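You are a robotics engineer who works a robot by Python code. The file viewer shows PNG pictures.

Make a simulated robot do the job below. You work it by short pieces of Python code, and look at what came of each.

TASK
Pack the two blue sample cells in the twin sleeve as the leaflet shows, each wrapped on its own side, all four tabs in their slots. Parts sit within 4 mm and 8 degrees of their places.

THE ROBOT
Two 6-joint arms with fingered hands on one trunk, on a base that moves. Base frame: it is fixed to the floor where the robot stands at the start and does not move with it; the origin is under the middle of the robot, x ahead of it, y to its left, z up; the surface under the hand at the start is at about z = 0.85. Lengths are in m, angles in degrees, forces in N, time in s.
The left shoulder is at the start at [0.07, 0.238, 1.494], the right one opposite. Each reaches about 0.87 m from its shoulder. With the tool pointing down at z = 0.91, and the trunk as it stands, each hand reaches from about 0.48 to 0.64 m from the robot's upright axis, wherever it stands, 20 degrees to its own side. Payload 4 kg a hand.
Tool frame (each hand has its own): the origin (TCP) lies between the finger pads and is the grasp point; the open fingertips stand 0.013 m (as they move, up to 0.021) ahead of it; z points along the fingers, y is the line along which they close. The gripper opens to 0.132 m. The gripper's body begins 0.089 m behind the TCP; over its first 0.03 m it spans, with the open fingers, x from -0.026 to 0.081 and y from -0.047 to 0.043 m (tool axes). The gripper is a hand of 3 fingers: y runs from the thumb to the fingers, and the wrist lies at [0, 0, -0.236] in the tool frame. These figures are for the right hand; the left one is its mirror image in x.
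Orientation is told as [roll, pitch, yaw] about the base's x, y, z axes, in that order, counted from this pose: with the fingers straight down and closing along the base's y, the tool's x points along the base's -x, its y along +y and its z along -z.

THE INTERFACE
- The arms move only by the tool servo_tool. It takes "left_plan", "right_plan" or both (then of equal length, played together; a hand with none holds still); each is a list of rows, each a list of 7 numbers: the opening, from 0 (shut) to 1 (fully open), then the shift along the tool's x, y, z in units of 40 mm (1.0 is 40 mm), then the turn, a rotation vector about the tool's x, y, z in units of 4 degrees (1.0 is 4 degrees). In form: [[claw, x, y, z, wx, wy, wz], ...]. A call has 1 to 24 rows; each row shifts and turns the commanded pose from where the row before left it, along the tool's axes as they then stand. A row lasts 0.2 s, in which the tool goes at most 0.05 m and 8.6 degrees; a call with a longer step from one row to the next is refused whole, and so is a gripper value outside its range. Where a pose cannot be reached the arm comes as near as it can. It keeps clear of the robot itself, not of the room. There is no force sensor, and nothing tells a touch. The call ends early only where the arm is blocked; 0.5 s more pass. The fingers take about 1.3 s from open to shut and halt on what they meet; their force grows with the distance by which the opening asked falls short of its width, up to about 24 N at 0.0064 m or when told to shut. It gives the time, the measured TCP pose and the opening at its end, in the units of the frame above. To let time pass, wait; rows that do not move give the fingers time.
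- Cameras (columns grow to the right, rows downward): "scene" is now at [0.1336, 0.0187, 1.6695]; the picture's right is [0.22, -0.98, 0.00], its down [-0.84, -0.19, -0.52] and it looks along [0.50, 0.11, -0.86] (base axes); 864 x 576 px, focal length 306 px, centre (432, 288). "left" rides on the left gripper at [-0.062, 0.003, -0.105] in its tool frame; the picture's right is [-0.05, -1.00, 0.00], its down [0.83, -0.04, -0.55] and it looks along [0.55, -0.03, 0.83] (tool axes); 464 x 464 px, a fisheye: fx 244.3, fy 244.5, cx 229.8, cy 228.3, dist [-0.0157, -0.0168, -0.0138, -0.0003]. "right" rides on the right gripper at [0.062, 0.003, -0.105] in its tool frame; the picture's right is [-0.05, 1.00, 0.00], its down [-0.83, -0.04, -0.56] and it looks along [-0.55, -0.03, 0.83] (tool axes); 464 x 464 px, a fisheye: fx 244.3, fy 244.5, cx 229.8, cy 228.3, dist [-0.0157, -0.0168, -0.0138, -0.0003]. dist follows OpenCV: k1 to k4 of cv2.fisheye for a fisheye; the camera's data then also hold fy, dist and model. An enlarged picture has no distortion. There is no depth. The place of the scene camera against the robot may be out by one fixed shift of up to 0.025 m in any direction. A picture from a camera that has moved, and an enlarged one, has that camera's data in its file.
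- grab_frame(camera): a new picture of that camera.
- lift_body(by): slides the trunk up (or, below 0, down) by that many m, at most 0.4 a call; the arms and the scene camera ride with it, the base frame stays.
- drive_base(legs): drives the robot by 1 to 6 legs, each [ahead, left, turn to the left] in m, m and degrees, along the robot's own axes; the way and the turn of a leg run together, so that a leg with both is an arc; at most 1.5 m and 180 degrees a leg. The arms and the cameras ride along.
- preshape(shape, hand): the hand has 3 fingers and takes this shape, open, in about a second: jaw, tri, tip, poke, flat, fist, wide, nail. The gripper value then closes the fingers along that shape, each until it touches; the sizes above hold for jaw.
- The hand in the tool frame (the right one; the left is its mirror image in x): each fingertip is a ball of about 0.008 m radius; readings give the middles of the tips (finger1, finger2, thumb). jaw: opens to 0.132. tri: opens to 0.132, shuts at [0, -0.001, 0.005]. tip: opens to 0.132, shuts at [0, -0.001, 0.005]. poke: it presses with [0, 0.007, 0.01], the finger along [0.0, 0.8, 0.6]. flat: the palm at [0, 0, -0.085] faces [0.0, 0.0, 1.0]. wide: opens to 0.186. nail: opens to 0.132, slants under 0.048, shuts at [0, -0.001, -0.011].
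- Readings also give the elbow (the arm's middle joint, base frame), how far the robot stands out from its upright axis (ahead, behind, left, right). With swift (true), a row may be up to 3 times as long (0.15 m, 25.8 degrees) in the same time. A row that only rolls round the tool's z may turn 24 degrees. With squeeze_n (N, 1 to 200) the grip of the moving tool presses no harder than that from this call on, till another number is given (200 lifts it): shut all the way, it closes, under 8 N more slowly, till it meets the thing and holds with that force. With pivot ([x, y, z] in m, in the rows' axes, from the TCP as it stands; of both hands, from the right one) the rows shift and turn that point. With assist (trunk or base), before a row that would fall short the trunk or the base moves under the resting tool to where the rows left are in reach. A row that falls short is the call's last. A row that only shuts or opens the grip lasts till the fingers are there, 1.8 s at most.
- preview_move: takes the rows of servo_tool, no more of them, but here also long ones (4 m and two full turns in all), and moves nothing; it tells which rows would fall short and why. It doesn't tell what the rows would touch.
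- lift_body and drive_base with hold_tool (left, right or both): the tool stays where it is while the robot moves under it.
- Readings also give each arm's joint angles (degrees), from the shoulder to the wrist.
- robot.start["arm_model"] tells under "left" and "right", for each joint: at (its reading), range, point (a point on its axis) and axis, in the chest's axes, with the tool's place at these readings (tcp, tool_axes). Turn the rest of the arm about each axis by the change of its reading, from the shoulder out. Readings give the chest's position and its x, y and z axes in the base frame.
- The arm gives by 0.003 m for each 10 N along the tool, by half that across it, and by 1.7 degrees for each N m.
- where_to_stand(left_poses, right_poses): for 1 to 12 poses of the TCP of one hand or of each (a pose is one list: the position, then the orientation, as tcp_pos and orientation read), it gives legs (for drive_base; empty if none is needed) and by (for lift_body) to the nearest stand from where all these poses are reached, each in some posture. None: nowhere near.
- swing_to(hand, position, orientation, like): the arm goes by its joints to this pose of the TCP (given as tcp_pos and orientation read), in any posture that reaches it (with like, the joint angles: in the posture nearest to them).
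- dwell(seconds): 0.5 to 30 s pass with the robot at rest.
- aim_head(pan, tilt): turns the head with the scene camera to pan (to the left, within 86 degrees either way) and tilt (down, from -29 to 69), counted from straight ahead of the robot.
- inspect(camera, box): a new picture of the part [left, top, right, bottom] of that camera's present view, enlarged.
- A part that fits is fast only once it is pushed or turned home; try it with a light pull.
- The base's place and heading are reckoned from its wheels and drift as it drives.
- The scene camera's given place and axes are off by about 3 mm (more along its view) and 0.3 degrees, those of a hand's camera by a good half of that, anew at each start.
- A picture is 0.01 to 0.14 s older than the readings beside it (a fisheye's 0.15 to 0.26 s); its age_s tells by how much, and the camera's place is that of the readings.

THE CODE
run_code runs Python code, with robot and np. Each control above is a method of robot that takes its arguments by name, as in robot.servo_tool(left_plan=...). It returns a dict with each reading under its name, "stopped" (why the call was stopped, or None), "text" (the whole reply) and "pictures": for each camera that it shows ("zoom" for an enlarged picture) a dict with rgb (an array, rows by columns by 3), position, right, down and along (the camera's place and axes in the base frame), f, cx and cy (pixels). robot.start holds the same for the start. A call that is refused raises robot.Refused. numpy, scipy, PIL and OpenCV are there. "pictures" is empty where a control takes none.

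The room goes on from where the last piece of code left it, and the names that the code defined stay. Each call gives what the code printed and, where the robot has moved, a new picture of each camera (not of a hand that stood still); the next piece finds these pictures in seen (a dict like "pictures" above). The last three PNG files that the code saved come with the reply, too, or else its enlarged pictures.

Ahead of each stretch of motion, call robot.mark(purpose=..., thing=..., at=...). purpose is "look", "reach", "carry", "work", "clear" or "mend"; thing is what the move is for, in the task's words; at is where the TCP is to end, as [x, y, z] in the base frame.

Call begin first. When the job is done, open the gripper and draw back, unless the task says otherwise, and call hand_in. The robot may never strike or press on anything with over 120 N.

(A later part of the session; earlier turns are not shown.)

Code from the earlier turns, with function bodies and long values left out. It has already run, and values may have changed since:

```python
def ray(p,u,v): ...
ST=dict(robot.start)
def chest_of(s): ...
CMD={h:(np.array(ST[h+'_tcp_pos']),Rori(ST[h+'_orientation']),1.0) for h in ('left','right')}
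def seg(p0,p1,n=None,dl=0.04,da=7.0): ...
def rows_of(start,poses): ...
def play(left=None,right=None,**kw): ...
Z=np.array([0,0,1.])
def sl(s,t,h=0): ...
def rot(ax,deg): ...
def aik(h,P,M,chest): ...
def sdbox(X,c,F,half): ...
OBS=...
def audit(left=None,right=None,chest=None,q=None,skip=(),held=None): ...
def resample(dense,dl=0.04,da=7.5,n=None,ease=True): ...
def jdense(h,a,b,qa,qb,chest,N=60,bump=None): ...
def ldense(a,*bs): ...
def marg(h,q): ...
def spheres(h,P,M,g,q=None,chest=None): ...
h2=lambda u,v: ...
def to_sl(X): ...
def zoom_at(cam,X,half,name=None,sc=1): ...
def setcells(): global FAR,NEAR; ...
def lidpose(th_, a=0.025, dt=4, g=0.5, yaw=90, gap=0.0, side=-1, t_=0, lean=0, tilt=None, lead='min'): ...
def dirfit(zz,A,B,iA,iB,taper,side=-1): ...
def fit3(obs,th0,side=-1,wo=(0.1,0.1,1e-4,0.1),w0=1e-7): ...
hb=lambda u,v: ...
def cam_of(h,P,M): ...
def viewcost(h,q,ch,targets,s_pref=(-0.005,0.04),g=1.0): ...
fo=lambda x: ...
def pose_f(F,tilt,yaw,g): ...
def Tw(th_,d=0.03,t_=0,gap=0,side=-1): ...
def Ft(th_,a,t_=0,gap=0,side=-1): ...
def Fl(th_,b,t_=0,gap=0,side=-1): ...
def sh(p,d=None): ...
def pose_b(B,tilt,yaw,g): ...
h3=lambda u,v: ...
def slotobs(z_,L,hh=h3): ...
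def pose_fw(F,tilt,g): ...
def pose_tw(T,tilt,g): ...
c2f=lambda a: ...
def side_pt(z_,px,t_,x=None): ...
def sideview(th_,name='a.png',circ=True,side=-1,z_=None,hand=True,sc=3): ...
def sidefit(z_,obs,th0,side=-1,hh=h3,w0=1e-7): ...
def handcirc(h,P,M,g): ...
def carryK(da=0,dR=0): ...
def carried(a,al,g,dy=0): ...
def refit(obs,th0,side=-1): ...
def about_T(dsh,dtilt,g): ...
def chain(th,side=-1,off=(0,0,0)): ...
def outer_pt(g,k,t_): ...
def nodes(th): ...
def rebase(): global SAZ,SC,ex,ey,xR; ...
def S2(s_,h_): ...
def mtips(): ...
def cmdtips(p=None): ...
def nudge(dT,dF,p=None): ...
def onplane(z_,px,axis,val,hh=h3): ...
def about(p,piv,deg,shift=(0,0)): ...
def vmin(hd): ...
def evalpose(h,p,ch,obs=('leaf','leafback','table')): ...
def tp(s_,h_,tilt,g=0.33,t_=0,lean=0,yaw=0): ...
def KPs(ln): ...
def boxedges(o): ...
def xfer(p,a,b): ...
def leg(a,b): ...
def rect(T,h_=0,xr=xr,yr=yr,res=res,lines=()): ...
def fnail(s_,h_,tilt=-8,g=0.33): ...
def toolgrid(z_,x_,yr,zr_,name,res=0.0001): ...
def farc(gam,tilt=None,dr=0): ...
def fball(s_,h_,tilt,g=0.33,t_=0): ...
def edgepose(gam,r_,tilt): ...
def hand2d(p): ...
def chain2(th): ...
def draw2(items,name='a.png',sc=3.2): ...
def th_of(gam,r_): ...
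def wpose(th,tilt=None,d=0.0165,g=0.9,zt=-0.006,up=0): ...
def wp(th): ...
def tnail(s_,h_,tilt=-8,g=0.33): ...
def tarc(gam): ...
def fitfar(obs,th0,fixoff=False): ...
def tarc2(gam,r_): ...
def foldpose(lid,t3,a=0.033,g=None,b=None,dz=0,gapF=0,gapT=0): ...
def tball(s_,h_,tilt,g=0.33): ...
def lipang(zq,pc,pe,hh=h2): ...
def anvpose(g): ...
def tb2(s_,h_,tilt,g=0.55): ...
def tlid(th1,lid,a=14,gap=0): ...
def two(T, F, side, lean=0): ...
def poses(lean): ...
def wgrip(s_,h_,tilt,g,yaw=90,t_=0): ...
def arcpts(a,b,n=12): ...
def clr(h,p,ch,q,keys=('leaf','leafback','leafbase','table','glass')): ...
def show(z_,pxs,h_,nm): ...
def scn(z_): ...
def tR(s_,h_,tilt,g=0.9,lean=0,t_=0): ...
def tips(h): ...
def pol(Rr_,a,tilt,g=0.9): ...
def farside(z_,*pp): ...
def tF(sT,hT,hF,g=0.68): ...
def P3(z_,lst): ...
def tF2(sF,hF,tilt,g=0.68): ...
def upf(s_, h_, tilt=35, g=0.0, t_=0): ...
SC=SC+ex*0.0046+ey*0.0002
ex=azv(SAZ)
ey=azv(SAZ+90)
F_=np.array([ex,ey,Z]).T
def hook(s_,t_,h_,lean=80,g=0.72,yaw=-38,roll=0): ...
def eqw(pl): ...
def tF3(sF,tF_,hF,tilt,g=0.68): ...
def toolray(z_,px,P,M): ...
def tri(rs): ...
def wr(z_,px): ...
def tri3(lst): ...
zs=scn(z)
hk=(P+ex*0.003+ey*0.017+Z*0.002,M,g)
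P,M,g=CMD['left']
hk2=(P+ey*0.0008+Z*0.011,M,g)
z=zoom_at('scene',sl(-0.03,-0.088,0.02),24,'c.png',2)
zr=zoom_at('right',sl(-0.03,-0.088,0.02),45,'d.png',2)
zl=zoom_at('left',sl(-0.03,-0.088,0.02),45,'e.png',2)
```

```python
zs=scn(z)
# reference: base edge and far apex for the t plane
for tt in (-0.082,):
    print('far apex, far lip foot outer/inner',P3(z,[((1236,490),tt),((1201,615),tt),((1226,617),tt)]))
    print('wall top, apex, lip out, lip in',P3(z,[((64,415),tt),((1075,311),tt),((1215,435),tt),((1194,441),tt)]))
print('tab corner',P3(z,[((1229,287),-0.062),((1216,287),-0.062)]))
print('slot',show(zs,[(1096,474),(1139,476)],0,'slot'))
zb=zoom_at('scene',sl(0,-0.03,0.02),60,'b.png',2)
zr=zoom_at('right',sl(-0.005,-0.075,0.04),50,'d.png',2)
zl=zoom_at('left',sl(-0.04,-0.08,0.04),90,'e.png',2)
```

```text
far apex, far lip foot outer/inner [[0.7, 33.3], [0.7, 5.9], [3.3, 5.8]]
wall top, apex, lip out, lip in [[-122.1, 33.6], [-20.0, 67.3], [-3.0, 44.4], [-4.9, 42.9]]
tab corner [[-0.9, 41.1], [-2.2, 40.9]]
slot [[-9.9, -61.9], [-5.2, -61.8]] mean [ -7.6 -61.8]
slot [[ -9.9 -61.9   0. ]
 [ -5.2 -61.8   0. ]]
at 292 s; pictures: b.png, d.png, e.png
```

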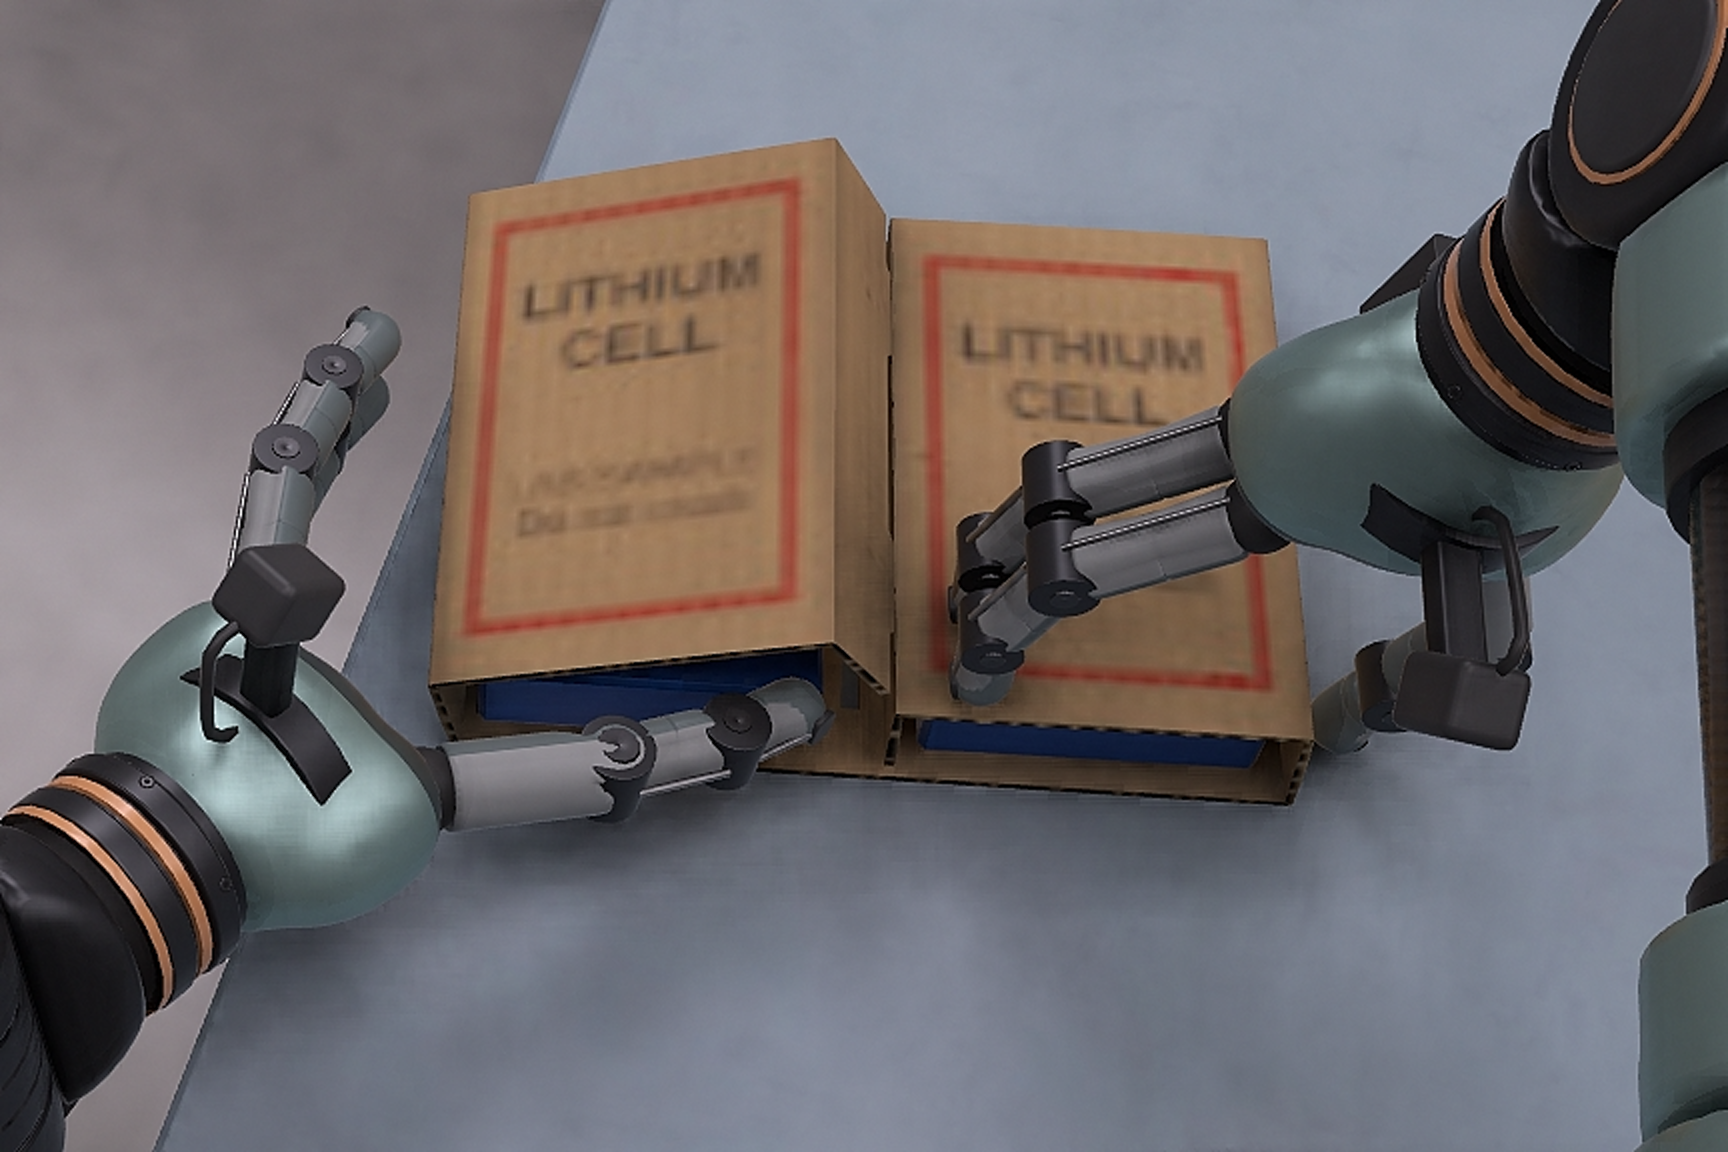

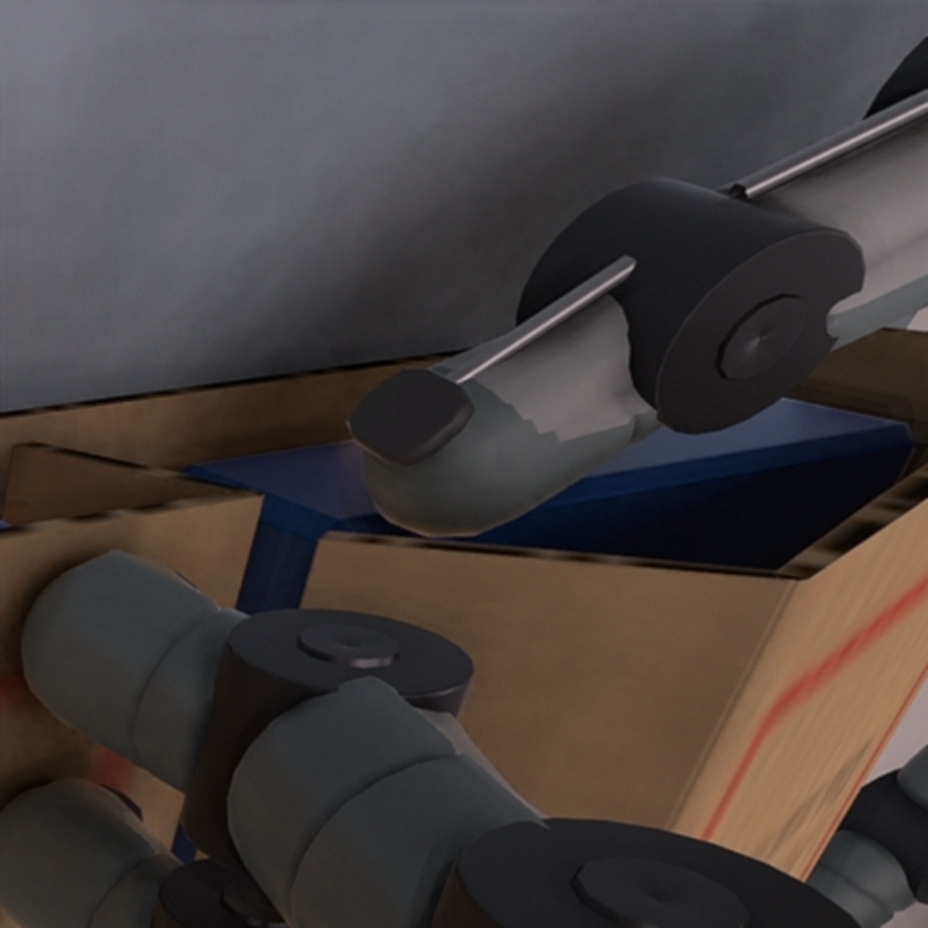

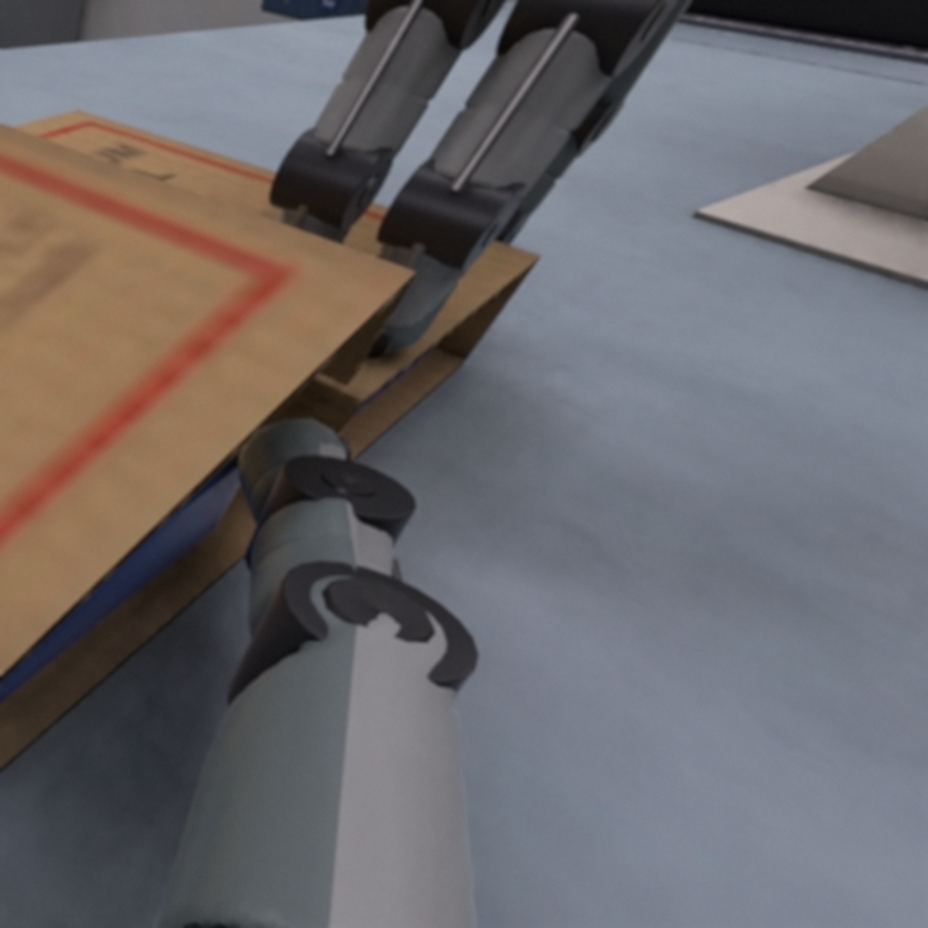

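```python
ch=chest_of(ST)
def twoL(T,F,t_=-25,yaw=0,lean=0):
    # left hand, wide shape. thumb ball T=(s,h) at t_, finger balls' middle F=(s,h); yaw turns the span toward +t
    Tw=sl(T[0]/1000,t_/1000,T[1]/1000); Fw=sl(F[0]/1000,(t_+(F[0]-T[0])*np.tan(np.radians(yaw)))/1000,F[1]/1000)
    y=(Fw-Tw)/np.linalg.norm(Fw-Tw); w=np.linalg.norm(Fw-Tw)/2
    zt=-Z-(-Z@y)*y; zt/=np.linalg.norm(zt); M=np.array([np.cross(y,zt),y,zt]).T; M=rot(y,lean)@M
    return ((Tw+Fw)/2-M[:,2]*0.0045,M,float((w-0.0085)/0.093))
for T,F in (((-128,27),(-30,44)),((-128,27),(-45,44)),((-128,27),(-55,44)),((-120,26),(-37,43)),((-120,26),(-47,43))):
  for yaw,lean in ((0,0),(20,0),(20,-15),(20,15),(-20,15),(-20,-15)):
    p=twoL(T,F,yaw=yaw,lean=lean)
    print(T,F,yaw,lean,round(p[2],2),to_sl(p[0]-p[1][:,2]*0.236).round(),[(q.round().tolist(),round(marg('left',q))) for q in aik('left',p[0],p[1],ch) if q[5]<0])
print(ST['left_joint angles'])
```

```text
(-128, 27) (-30, 44) 0 0 0.44 [-120.  -25.  272.] [([27.0, -16.0, 0.0, 66.0, -5.0, -92.0, -75.0], -13)]
(-128, 27) (-30, 44) 20 0 0.48 [-115.  -20.  273.] [([28.0, -16.0, 0.0, 64.0, -7.0, -88.0, -54.0], -12)]
(-128, 27) (-30, 44) 20 -15 0.48 [-135.   39.  265.] [([42.0, -11.0, 0.0, 41.0, 8.0, -91.0, -55.0], 15)]
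(-128, 27) (-30, 44) 20 15 0.48 [-93. -78. 265.] [([18.0, -23.0, 0.0, 76.0, -23.0, -77.0, -55.0], -41)]
(-128, 27) (-30, 44) -20 15 0.48 [-135.  -89.  265.] [([14.0, -19.0, 0.0, 84.0, -7.0, -84.0, -98.0], -29)]
(-128, 27) (-30, 44) -20 -15 0.48 [-93.  28. 265.] [([44.0, -15.0, 0.0, 37.0, -1.0, -97.0, -91.0], 6)]
(-128, 27) (-45, 44) 0 0 0.36 [-135.  -25.  271.] [([26.0, -14.0, 0.0, 68.0, -2.0, -92.0, -75.0], -9)]
(-128, 27) (-45, 44) 20 0 0.39 [-129.  -25.  272.] [([27.0, -15.0, 0.0, 67.0, -4.0, -89.0, -56.0], -10)]
(-128, 27) (-45, 44) 20 -15 0.39 [-149.   34.  264.] [([40.0, -10.0, 0.0, 46.0, 10.0, -92.0, -57.0], 17)]
(-128, 27) (-45, 44) 20 15 0.39 [-106.  -83.  264.] [([16.0, -22.0, 0.0, 79.0, -20.0, -77.0, -56.0], -38)]
(-128, 27) (-45, 44) -20 15 0.39 [-149.  -84.  264.] [([14.0, -17.0, 0.0, 84.0, -3.0, -85.0, -98.0], -23)]
(-128, 27) (-45, 44) -20 -15 0.39 [-106.   33.  264.] [([44.0, -13.0, 0.0, 37.0, 1.0, -97.0, -92.0], 10)]
(-128, 27) (-55, 44) 0 0 0.31 [-146.  -25.  270.] [([26.0, -13.0, 0.0, 69.0, 1.0, -92.0, -76.0], -6)]
(-128, 27) (-55, 44) 20 0 0.34 [-140.  -29.  270.] [([25.0, -14.0, 0.0, 70.0, -2.0, -89.0, -56.0], -9)]
(-128, 27) (-55, 44) 20 -15 0.34 [-159.   30.  262.] [([38.0, -9.0, 0.0, 49.0, 12.0, -93.0, -57.0], 18)]
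(-128, 27) (-55, 44) 20 15 0.34 [-117.  -87.  262.] [([15.0, -21.0, 0.0, 81.0, -18.0, -77.0, -57.0], -35)]
(-128, 27) (-55, 44) -20 15 0.34 [-159.  -80.  262.] [([14.0, -15.0, 0.0, 84.0, -0.0, -85.0, -98.0], -17)]
(-128, 27) (-55, 44) -20 -15 0.34 [-117.   37.  262.] [([44.0, -12.0, 0.0, 37.0, 3.0, -98.0, -93.0], 12)]
(-120, 26) (-37, 43) 0 0 0.36 [-127.  -25.  270.] [([27.0, -15.0, 0.0, 67.0, -2.0, -91.0, -75.0], -11)]
(-120, 26) (-37, 43) 20 0 0.39 [-121.  -25.  271.] [([27.0, -16.0, 0.0, 66.0, -5.0, -88.0, -55.0], -12)]
(-120, 26) (-37, 43) 20 -15 0.39 [-141.   34.  263.] [([40.0, -10.0, 0.0, 44.0, 10.0, -91.0, -56.0], 16)]
(-120, 26) (-37, 43) 20 15 0.39 [-98. -83. 263.] [([16.0, -23.0, 0.0, 78.0, -21.0, -76.0, -55.0], -40)]
(-120, 26) (-37, 43) -20 15 0.39 [-141.  -84.  263.] [([14.0, -18.0, 0.0, 83.0, -4.0, -84.0, -98.0], -26)]
(-120, 26) (-37, 43) -20 -15 0.39 [-98.  33. 263.] [([46.0, -14.0, 0.0, 34.0, 1.0, -96.0, -92.0], 9)]
(-120, 26) (-47, 43) 0 0 0.31 [-138.  -25.  269.] [([26.0, -14.0, 0.0, 68.0, 0.0, -91.0, -76.0], -8)]
(-120, 26) (-47, 43) 20 0 0.34 [-132.  -29.  269.] [([26.0, -15.0, 0.0, 69.0, -3.0, -88.0, -56.0], -11)]
(-120, 26) (-47, 43) 20 -15 0.34 [-151.   30.  261.] [([38.0, -9.0, 0.0, 48.0, 11.0, -92.0, -57.0], 16)]
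(-120, 26) (-47, 43) 20 15 0.34 [-109.  -87.  261.] [([15.0, -22.0, 0.0, 80.0, -19.0, -76.0, -56.0], -38)]
(-120, 26) (-47, 43) -20 15 0.34 [-151.  -80.  261.] [([15.0, -16.0, 0.0, 83.0, -1.0, -85.0, -98.0], -21)]
(-120, 26) (-47, 43) -20 -15 0.34 [-109.   37.  261.] [([46.0, -13.0, 0.0, 34.0, 3.0, -96.0, -93.0], 10)]
[-6.8, -6.2, 0.0, 76.5, 96.9, -29.3, -23.4]
at 292 s; pictures: none, as the robot has not moved
```

```python
SC=SC-ex*0.0012; setcells()
GL=0.47
def lidp(sF,hF,t_=-2,tilt=11.5,yaw=10,lean=-15,g=GL):
    # lower finger's ball at (sF,t_,hF)
    y=rot(Z,yaw)@(ex*np.cos(np.radians(tilt))+Z*np.sin(np.radians(tilt)))
    zt=-Z-(-Z@y)*y; zt/=np.linalg.norm(zt); M=rot(y,lean)@np.array([np.cross(y,zt),y,zt]).T
    sx=1 if M[2,0]<0 else -1
    return (sl(sF/1000,t_/1000,hF/1000)-M@np.array([0.012*sx,g*0.093+0.0085,0.005]),M,g)
p=lidp(-38,42)
print([to_sl(p[0]+p[1]@np.array(v)).round(1).tolist() for v in ((0.012,GL*0.093+0.0085,0.005),(-0.012,GL*0.093+0.0085,0.005),(0,-GL*0.093-0.009,0.004),(-0.062,0,-0.105),(0,0,-0.236))])
for pp in (lidp(-38,78),lidp(-38,42),lidp(-20,40)):
    print([(q.round().tolist(),round(marg('left',q))) for q in aik('left',pp[0],pp[1],ch) if q[5]<0])
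a=np.radians(18.3); u_=ex*np.cos(a)+Z*np.sin(a)
OBS['lidN']=(sl(-0.121,0,0.033)+u_*0.0545-np.cross(u_,ey)*0.0015,np.array([u_,ey,np.cross(u_,ey)]).T,np.array([0.0545,0.082,0.002]))
P,M,g=CMD['left']
c1=(P-ey*0.028-ex*0.012+Z*0.012,M,g)
top=lidp(-40,80)
c3=(top[0]+Z*0.025-ex*0.012,top[1],GL)
qa=np.array(ST['left_joint angles']); qb=np.array([42,-11,0,41,8,-91,-65.])
J=jdense('left',c1,c3,qa,qb,ch)
J=[(p_[0]+Z*0.05*np.sin(np.pi*i/59)**0.8-ex*0.02*np.sin(np.pi*i/59),p_[1],p_[2]) for i,p_ in enumerate(J)]
Lp=resample(ldense(CMD['left'],c1)+J[1:]+ldense(J[-1],top)[1:])
audit(left=eqw(Lp),skip=('glass','leafback','leafbase'))
for p_ in eqw(Lp):
    X,r_=spheres('left',*p_); print(round(float((sdbox(X,*OBS['lidN'])-r_).min()),3),end=' ')
print(len(Lp), robot.preview_move(left_plan=rows_of(CMD['left'],Lp[:24]))['text'][:300])
```

```text
[[-38.0, -2.0, 42.0], [-35.2, -25.0, 48.1], [-138.1, -31.2, 25.1], [-105.5, -57.6, 154.5], [-143.5, 31.0, 262.7]]
[([38.0, -11.0, 0.0, 54.0, 8.0, -102.0, -65.0], 13)]
[([39.0, -10.0, 0.0, 46.0, 9.0, -95.0, -66.0], 15)]
[([41.0, -12.0, 0.0, 42.0, 8.0, -93.0, -65.0], 12)]
left 21 rows; unreachable 0 margin 7.6 maxstep 6.0 end q [  38.  -11.    0.   55.    9. -103.  -65.]
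  clear {'table': 0.003, 'leaf': 0.322, 'cellN': 0.016, 'cellF': 0.043, 'packN': 0.006, 'packF': 0.028, 'lidN': -0.003}
  arm-arm 0.032 at row 6
0.013 0.017 0.016 0.016 0.016 0.016 0.016 0.014 0.011 0.008 0.005 0.001 -0.003 -0.0 0.004 0.01 0.019 0.03 0.037 0.03 0.011 21 every row is in reach
left fingertips at the last pose, as now bent (base frame): [[0.437, 0.039, 0.944], [0.42, 0.055, 0.938], [0.326, -0.065, 0.911]]
at 292 s; pictures: scene
```

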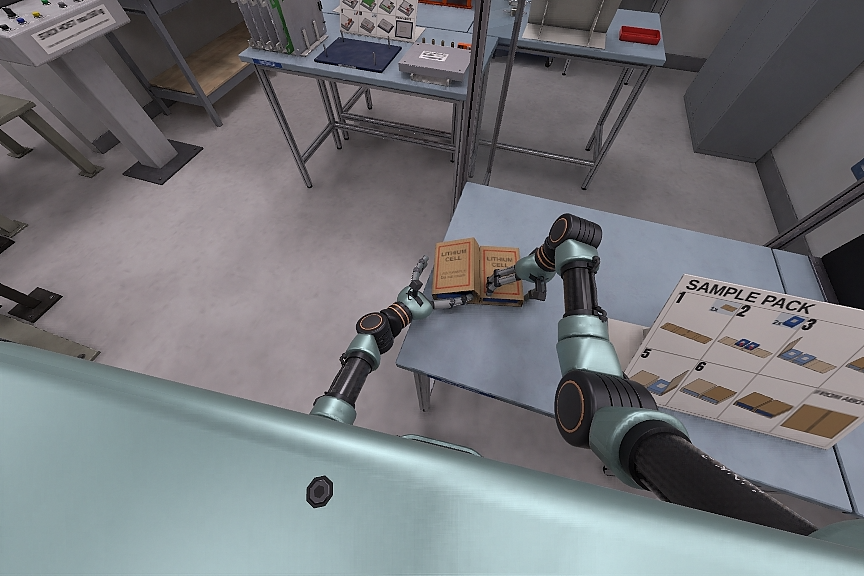

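```python
GL=0.435
lp=lambda s_,h_: lidp(s_,h_,tilt=11,g=GL)
top=lp(-41,74)
c3=(top[0]+Z*0.028-ex*0.008,top[1],GL)
J=jdense('left',c1,c3,qa,qb,ch)
J=[(p_[0]+Z*0.062*np.sin(np.pi*i/59)**0.7-ex*0.03*np.sin(np.pi*i/59),p_[1],p_[2]) for i,p_ in enumerate(J)]
Lp=resample(ldense(CMD['left'],c1)+J[1:]+ldense(J[-1],top)[1:])
audit(left=eqw(Lp),skip=('glass','leafback','leafbase'))
cl=[]
for p_ in eqw(Lp):
    X,r_=spheres('left',*p_); cl.append(round(float((sdbox(X,*OBS['lidN'])-r_).min()),3))
print(cl)
if min(cl[:-1])>0.009:
    robot.mark(purpose='mend',thing='near flap of the twin sleeve',at=[float(x) for x in top[0]])
    play(left=Lp)
    tips('left');tips('right')
    zb=zoom_at('scene',sl(0,-0.03,0.02),60,'b.png',2)
```

```text
left 21 rows; unreachable 0 margin 8.7 maxstep 7.0 end q [  39.  -11.    0.   53.    8. -101.  -65.]
  clear {'table': 0.003, 'leaf': 0.326, 'cellN': 0.016, 'cellF': 0.043, 'packN': 0.006, 'packF': 0.028, 'lidN': 0.005}
  arm-arm 0.037 at row 5
[0.013, 0.016, 0.015, 0.016, 0.016, 0.017, 0.016, 0.015, 0.014, 0.012, 0.01, 0.008, 0.009, 0.011, 0.015, 0.02, 0.027, 0.036, 0.039, 0.025, 0.005]
at 292 s; pictures: none, as the robot has not moved
```

```python
J=jdense('left',c1,c3,qa,qb,ch)
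J=[(p_[0]+Z*0.072*np.sin(np.pi*i/59)**0.7-ex*0.035*np.sin(np.pi*i/59),p_[1],p_[2]) for i,p_ in enumerate(J)]
Lp=resample(ldense(CMD['left'],c1)+J[1:]+ldense(J[-1],top)[1:])
cl=[]
for p_ in eqw(Lp):
    X,r_=spheres('left',*p_); cl.append(round(float((sdbox(X,*OBS['lidN'])-r_).min()),3))
print(cl)
if min(cl[:-1])>0.011:
    robot.mark(purpose='mend',thing='near flap of the twin sleeve',at=[float(x) for x in top[0]])
    play(left=Lp)
    tips('left');tips('right')
    zb=zoom_at('scene',sl(0,-0.03,0.02),60,'b.png',2)
```

```text
[0.013, 0.016, 0.016, 0.017, 0.019, 0.021, 0.021, 0.021, 0.021, 0.02, 0.019, 0.019, 0.02, 0.022, 0.025, 0.029, 0.034, 0.041, 0.042, 0.025, 0.005]
left at [ 0.3787 -0.0063  0.9251] err mm [0.  0.7 0.3] deg [-0.  -0.1 -0.2] grip 0.0807 t 296.6
left tips [[-38.8, -23.9, 79.6], [-41.5, -1.9, 74.1], [-134.3, -29.7, 59.9]] cmd-meas [-0.4 -0.5 -0.3]
right tips [[23.6, -70.7, 42.7], [23.3, -46.5, 42.8], [124.8, -56.7, 10.0]] cmd-meas [-0.8 -0.3 -6.1]
at 297 s; pictures: scene, left, b.png
```

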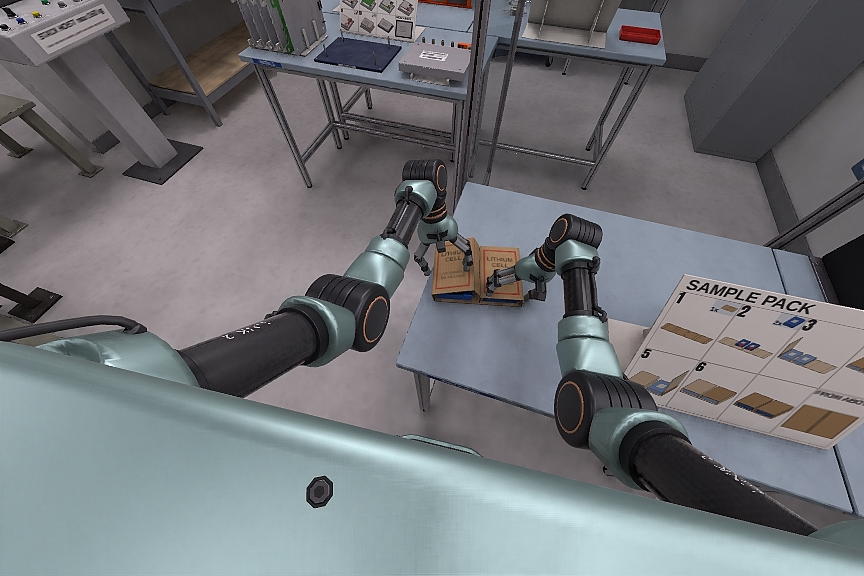

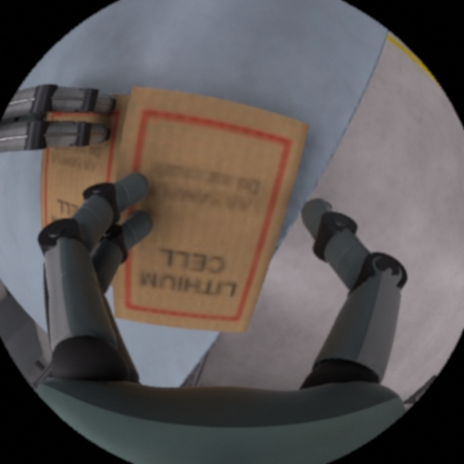

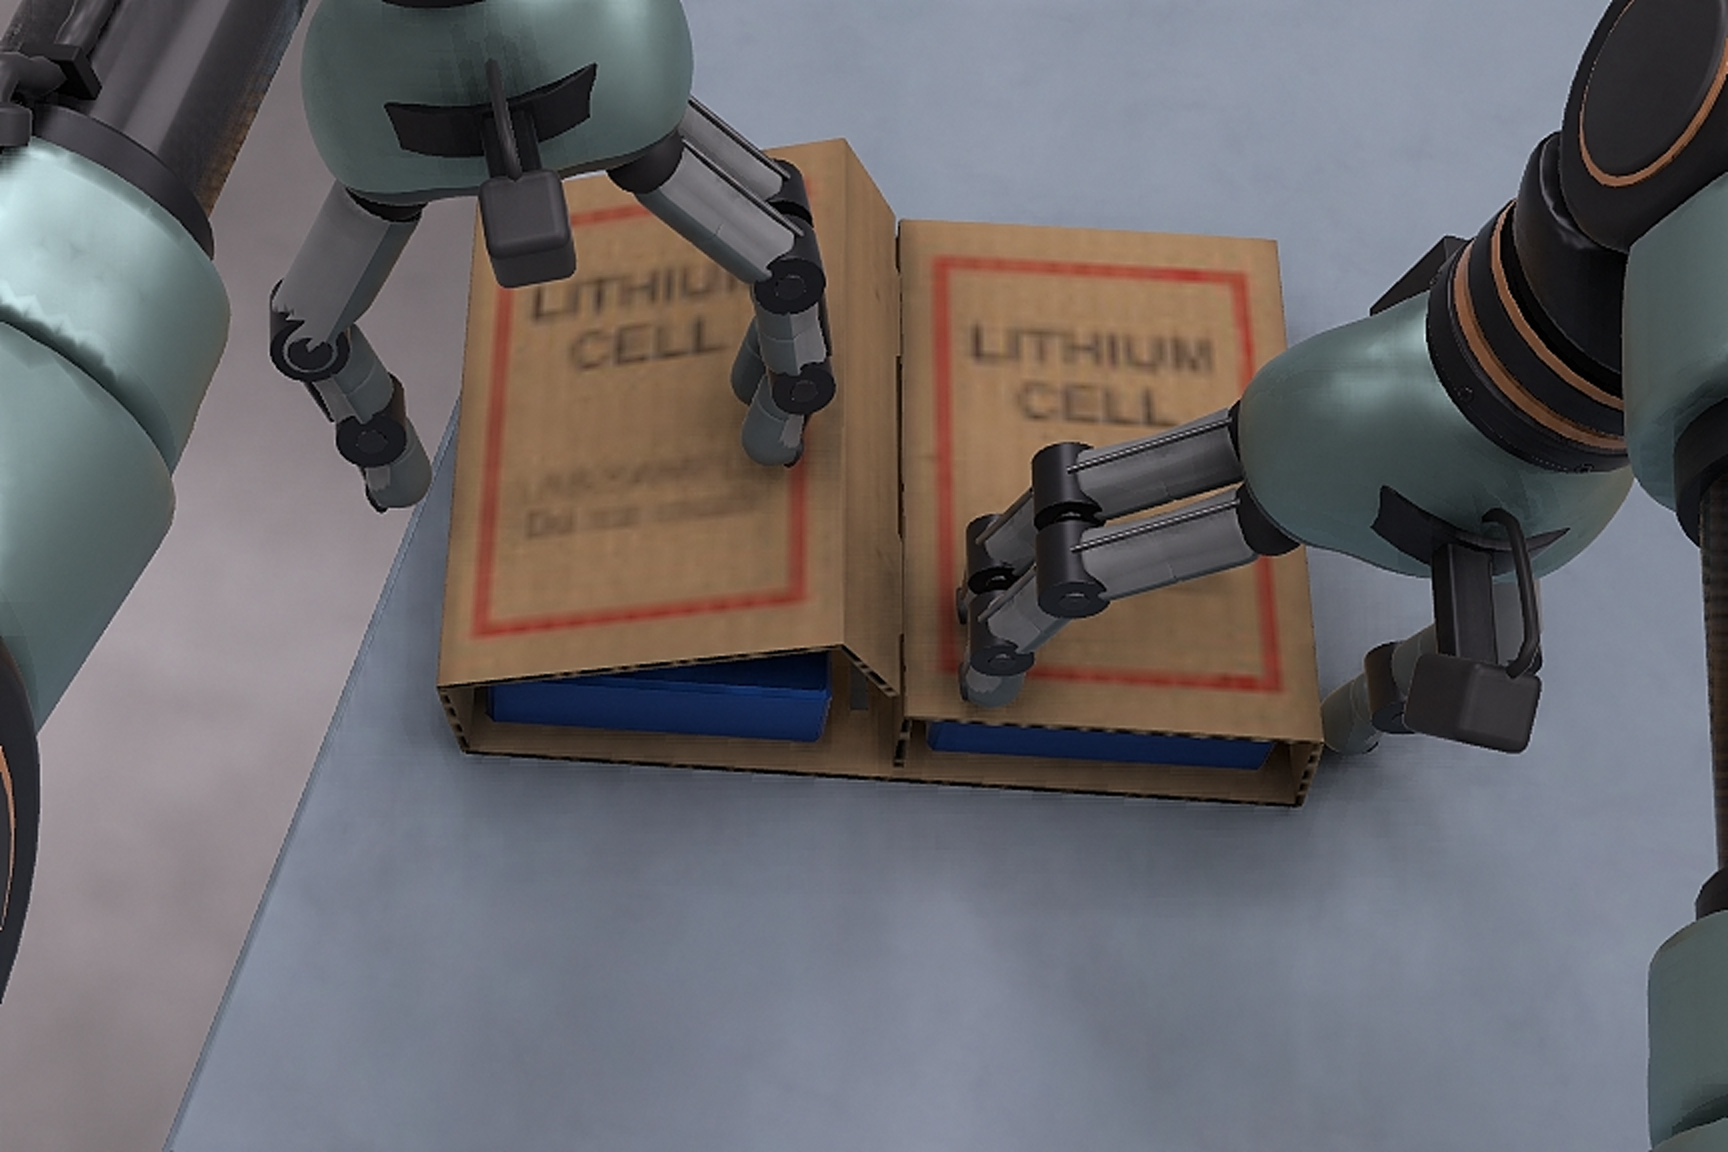

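```python
z=zoom_at('scene',sl(-0.005,-0.06,0.02),16,'c.png',2)
zr=zoom_at('right',sl(-0.005,-0.075,0.025),40,'d.png',2)
```

```text
at 297 s; pictures: c.png, d.png
```

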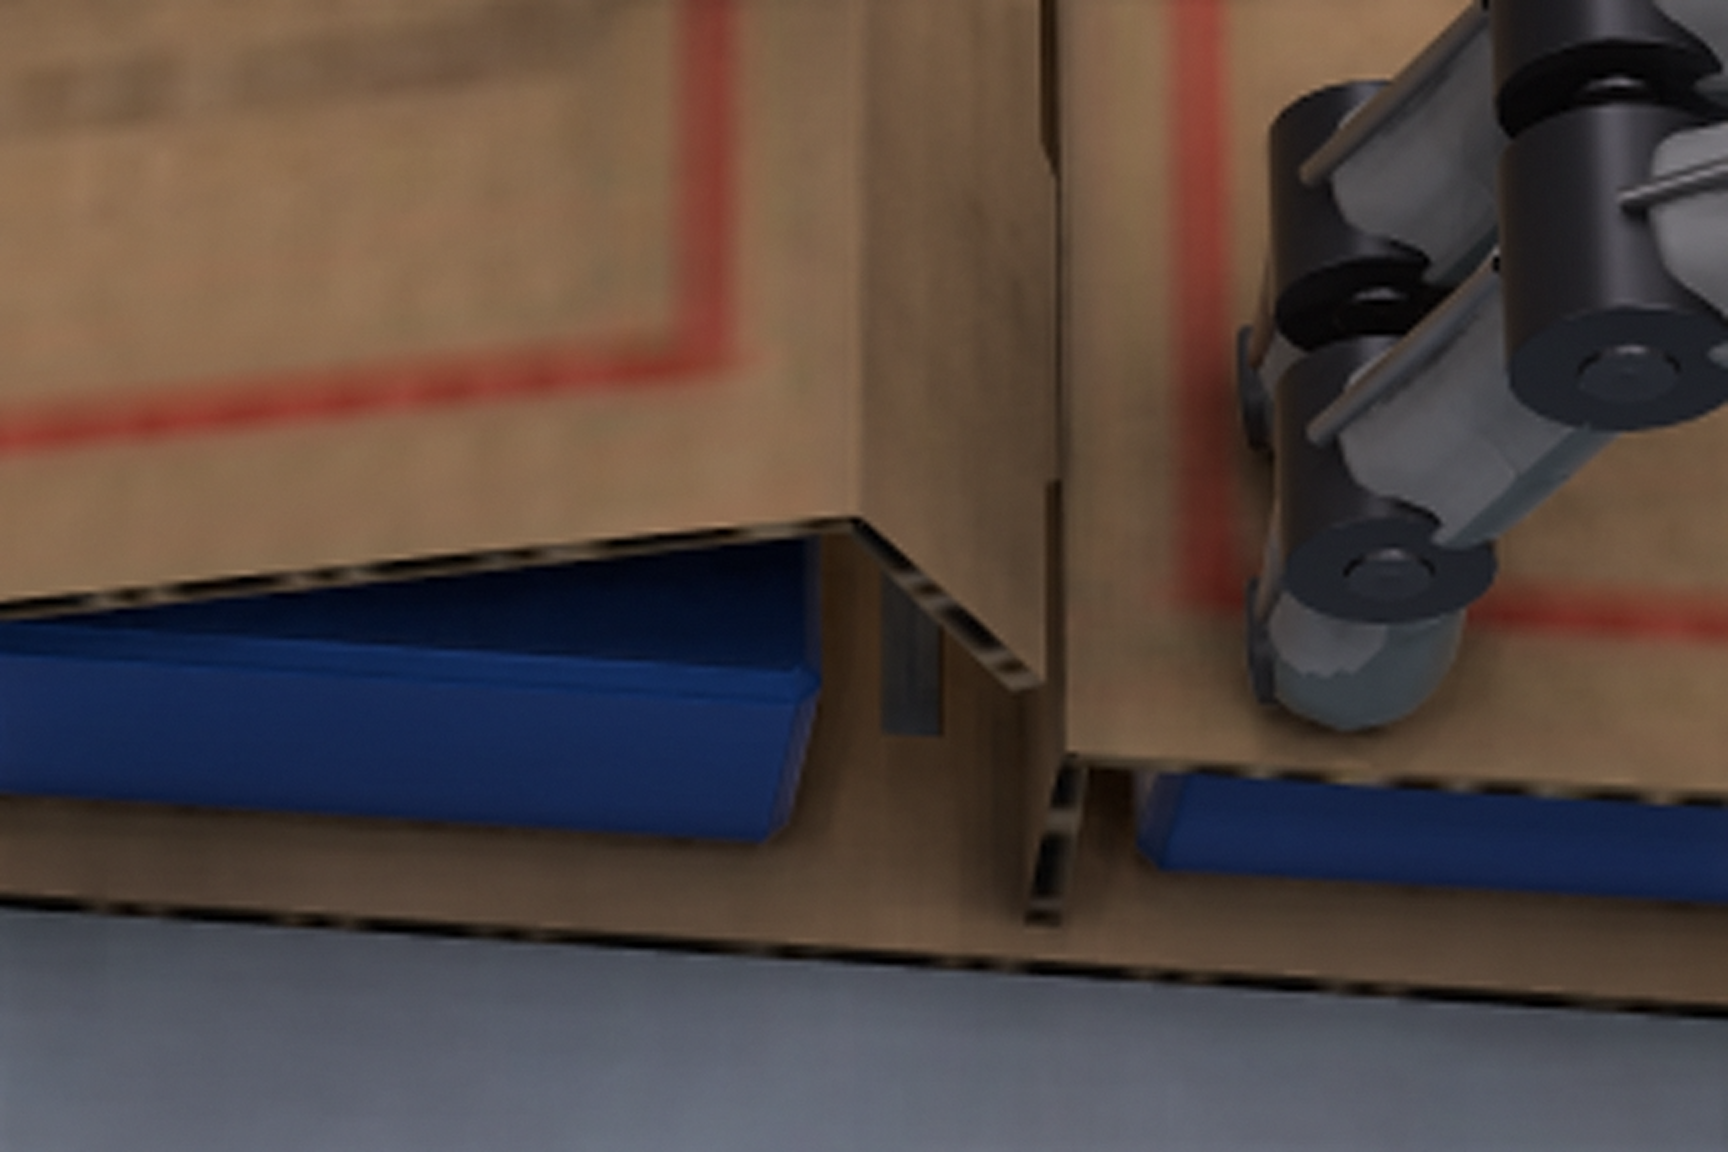

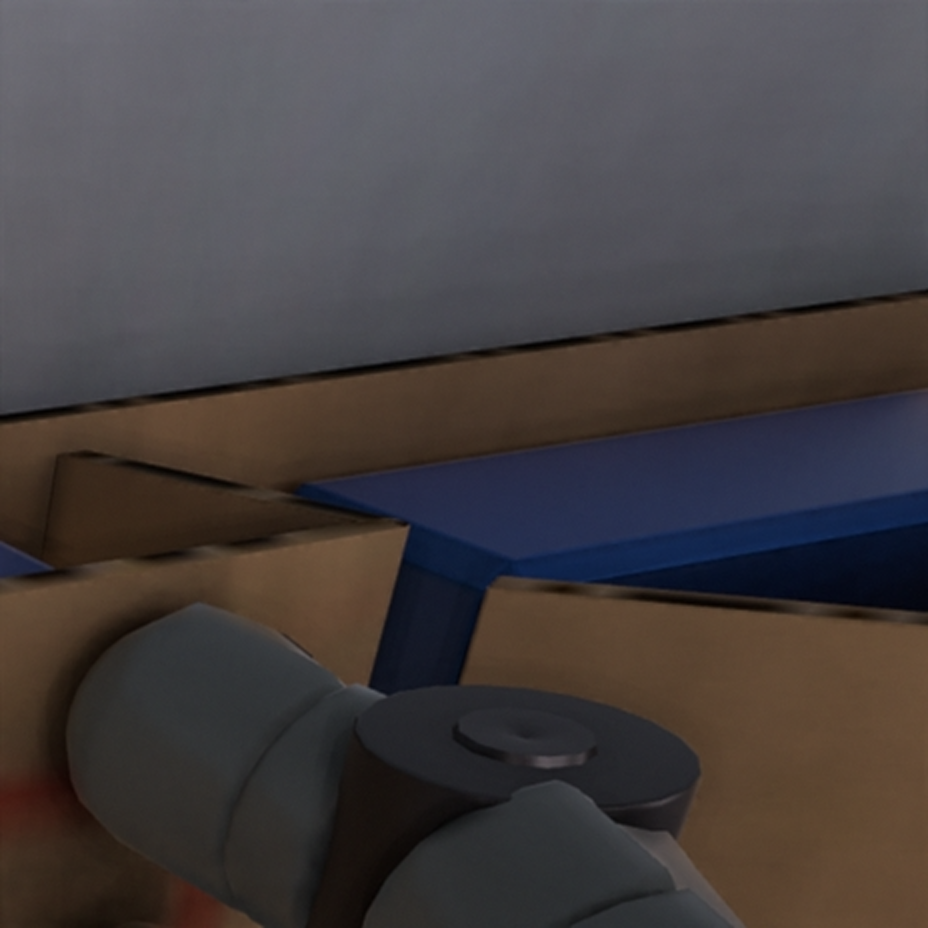

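```python
p=lp(-41,61)
robot.mark(purpose='work',thing='near flap of the twin sleeve',at=[float(x) for x in p[0]])
play(left=seg(CMD['left'],p,n=3))
tips('left')
z=zoom_at('scene',sl(-0.005,-0.06,0.02),16,'c.png',2)
```

```text
left at [ 0.3772 -0.0065  0.9112] err mm [-1.5  0.5 -0.6] deg [ 0.  -0.1 -0.2] grip 0.0806 t 298.4
left tips [[-40.1, -23.1, 65.8], [-41.5, -1.5, 60.0], [-135.6, -28.9, 45.9]] cmd-meas [ 0.9 -1.3  0.6]
at 298 s; pictures: scene, left, c.png
```

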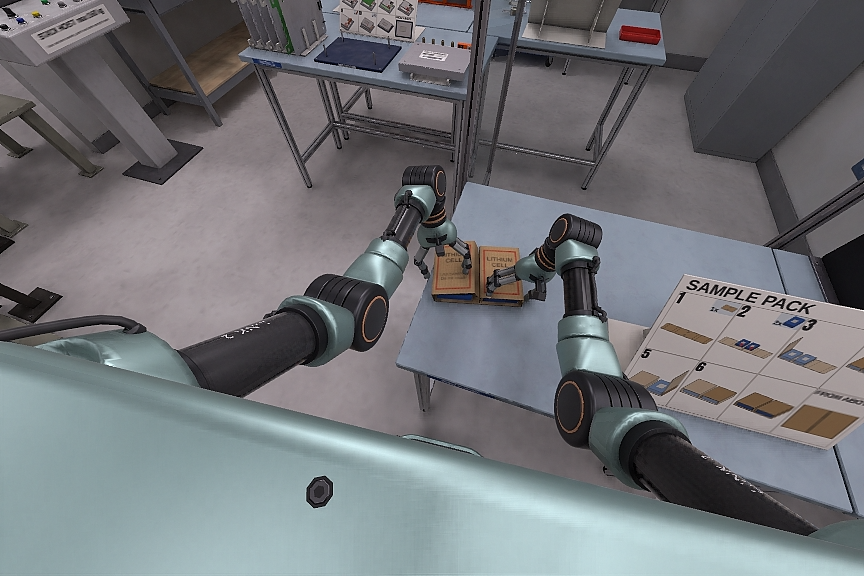

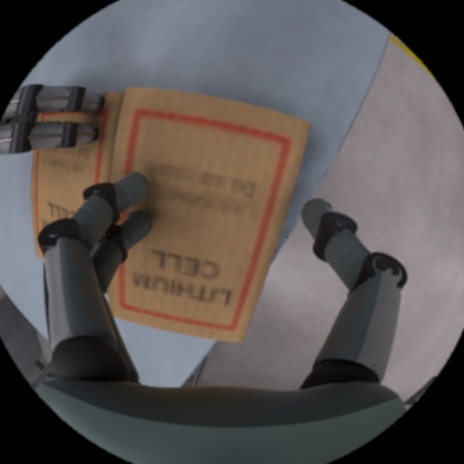

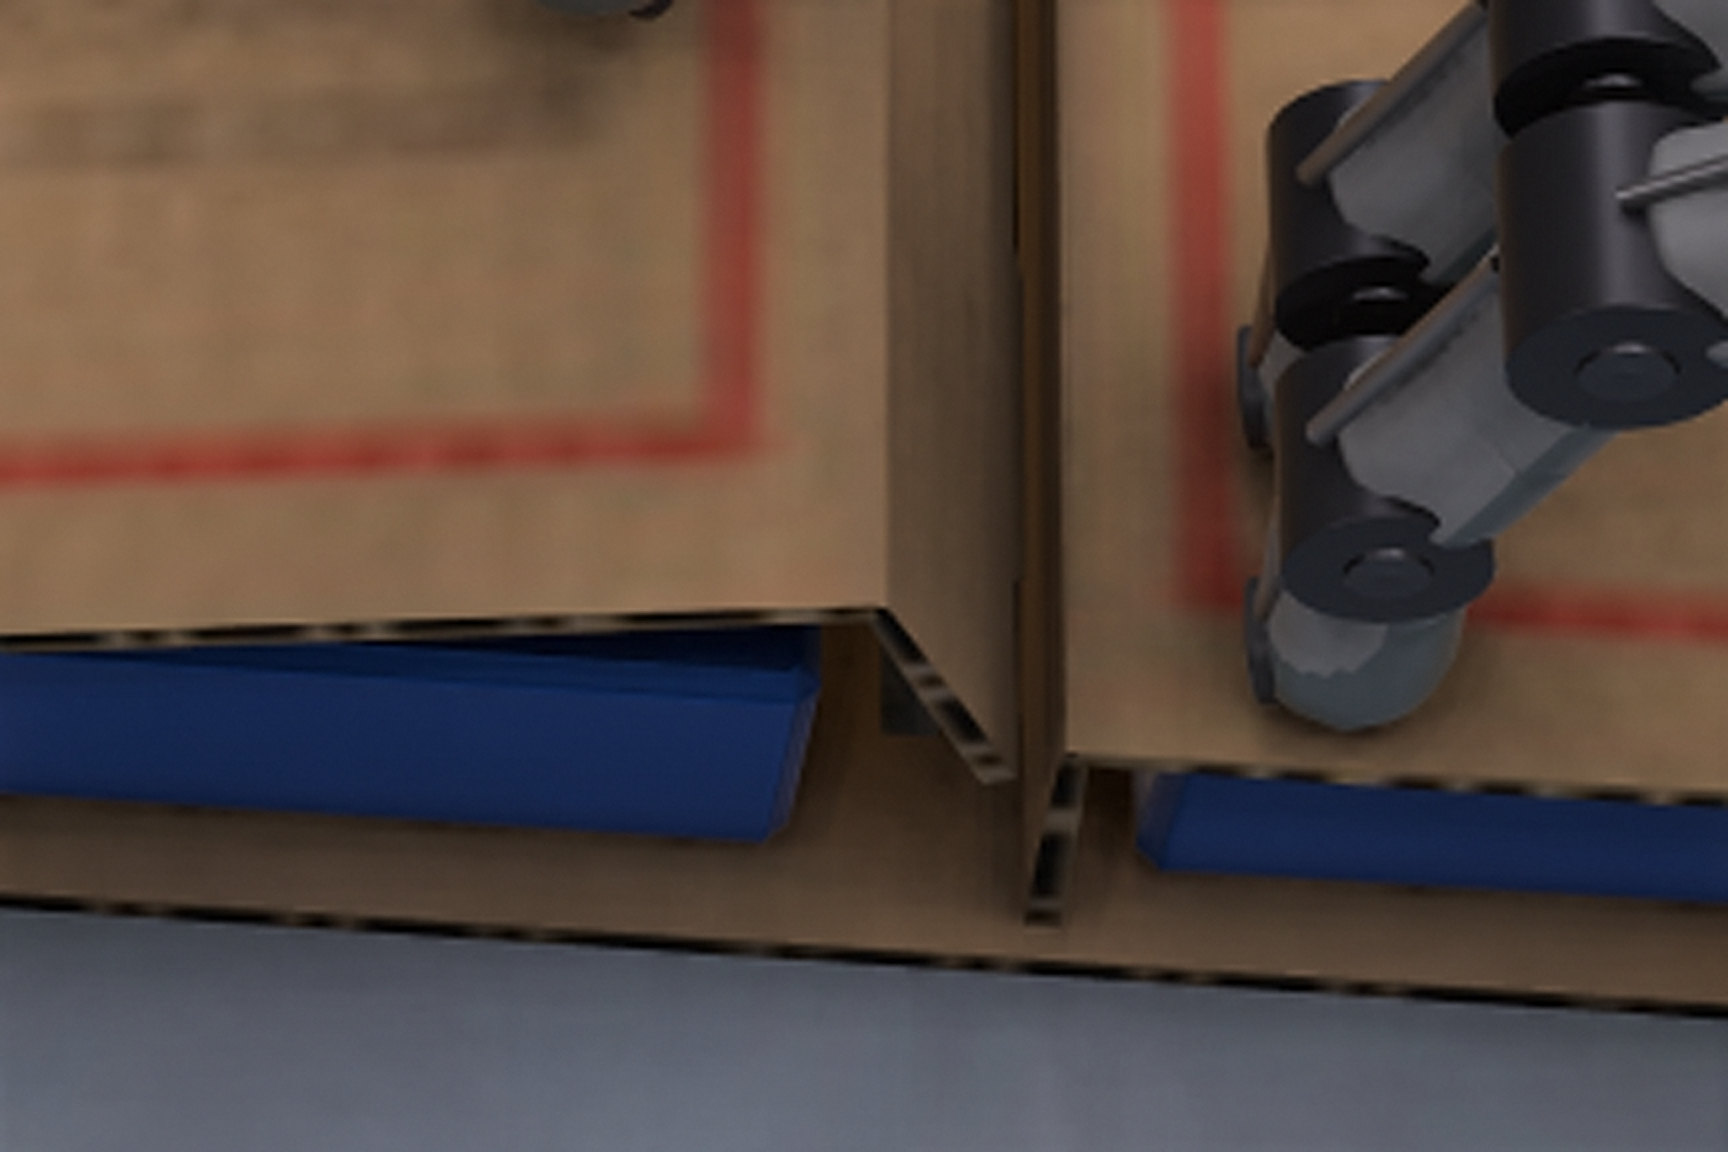

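```python
print('apex,foot',P3(z,[((880,608),-0.082),((1017,776),-0.0795)]))
p=lp(-40,46.5)
robot.mark(purpose='work',thing='near flap of the twin sleeve',at=[float(x) for x in p[0]])
play(left=seg(CMD['left'],p,n=4))
tips('left')
z=zoom_at('scene',sl(-0.005,-0.06,0.02),16,'c.png',2)
zr=zoom_at('right',sl(-0.005,-0.075,0.015),30,'d.png',2)
zw=zoom_at('scene',sl(-0.06,-0.06,0.02),28,'b.png',2)
```

```text
apex,foot [[-15.4, 53.9], [-1.2, 25.0]]
left at [ 0.378  -0.0063  0.8967] err mm [-1.5  0.1 -0.6] deg [ 0.  -0.1 -0.2] grip 0.0809 t 299.6
left tips [[-39.4, -23.5, 51.3], [-42.6, -2.0, 45.6], [-134.8, -29.2, 31.4]] cmd-meas [ 1.1 -0.9  0.6]
at 300 s; pictures: scene, left, c.png, d.png, b.png
```

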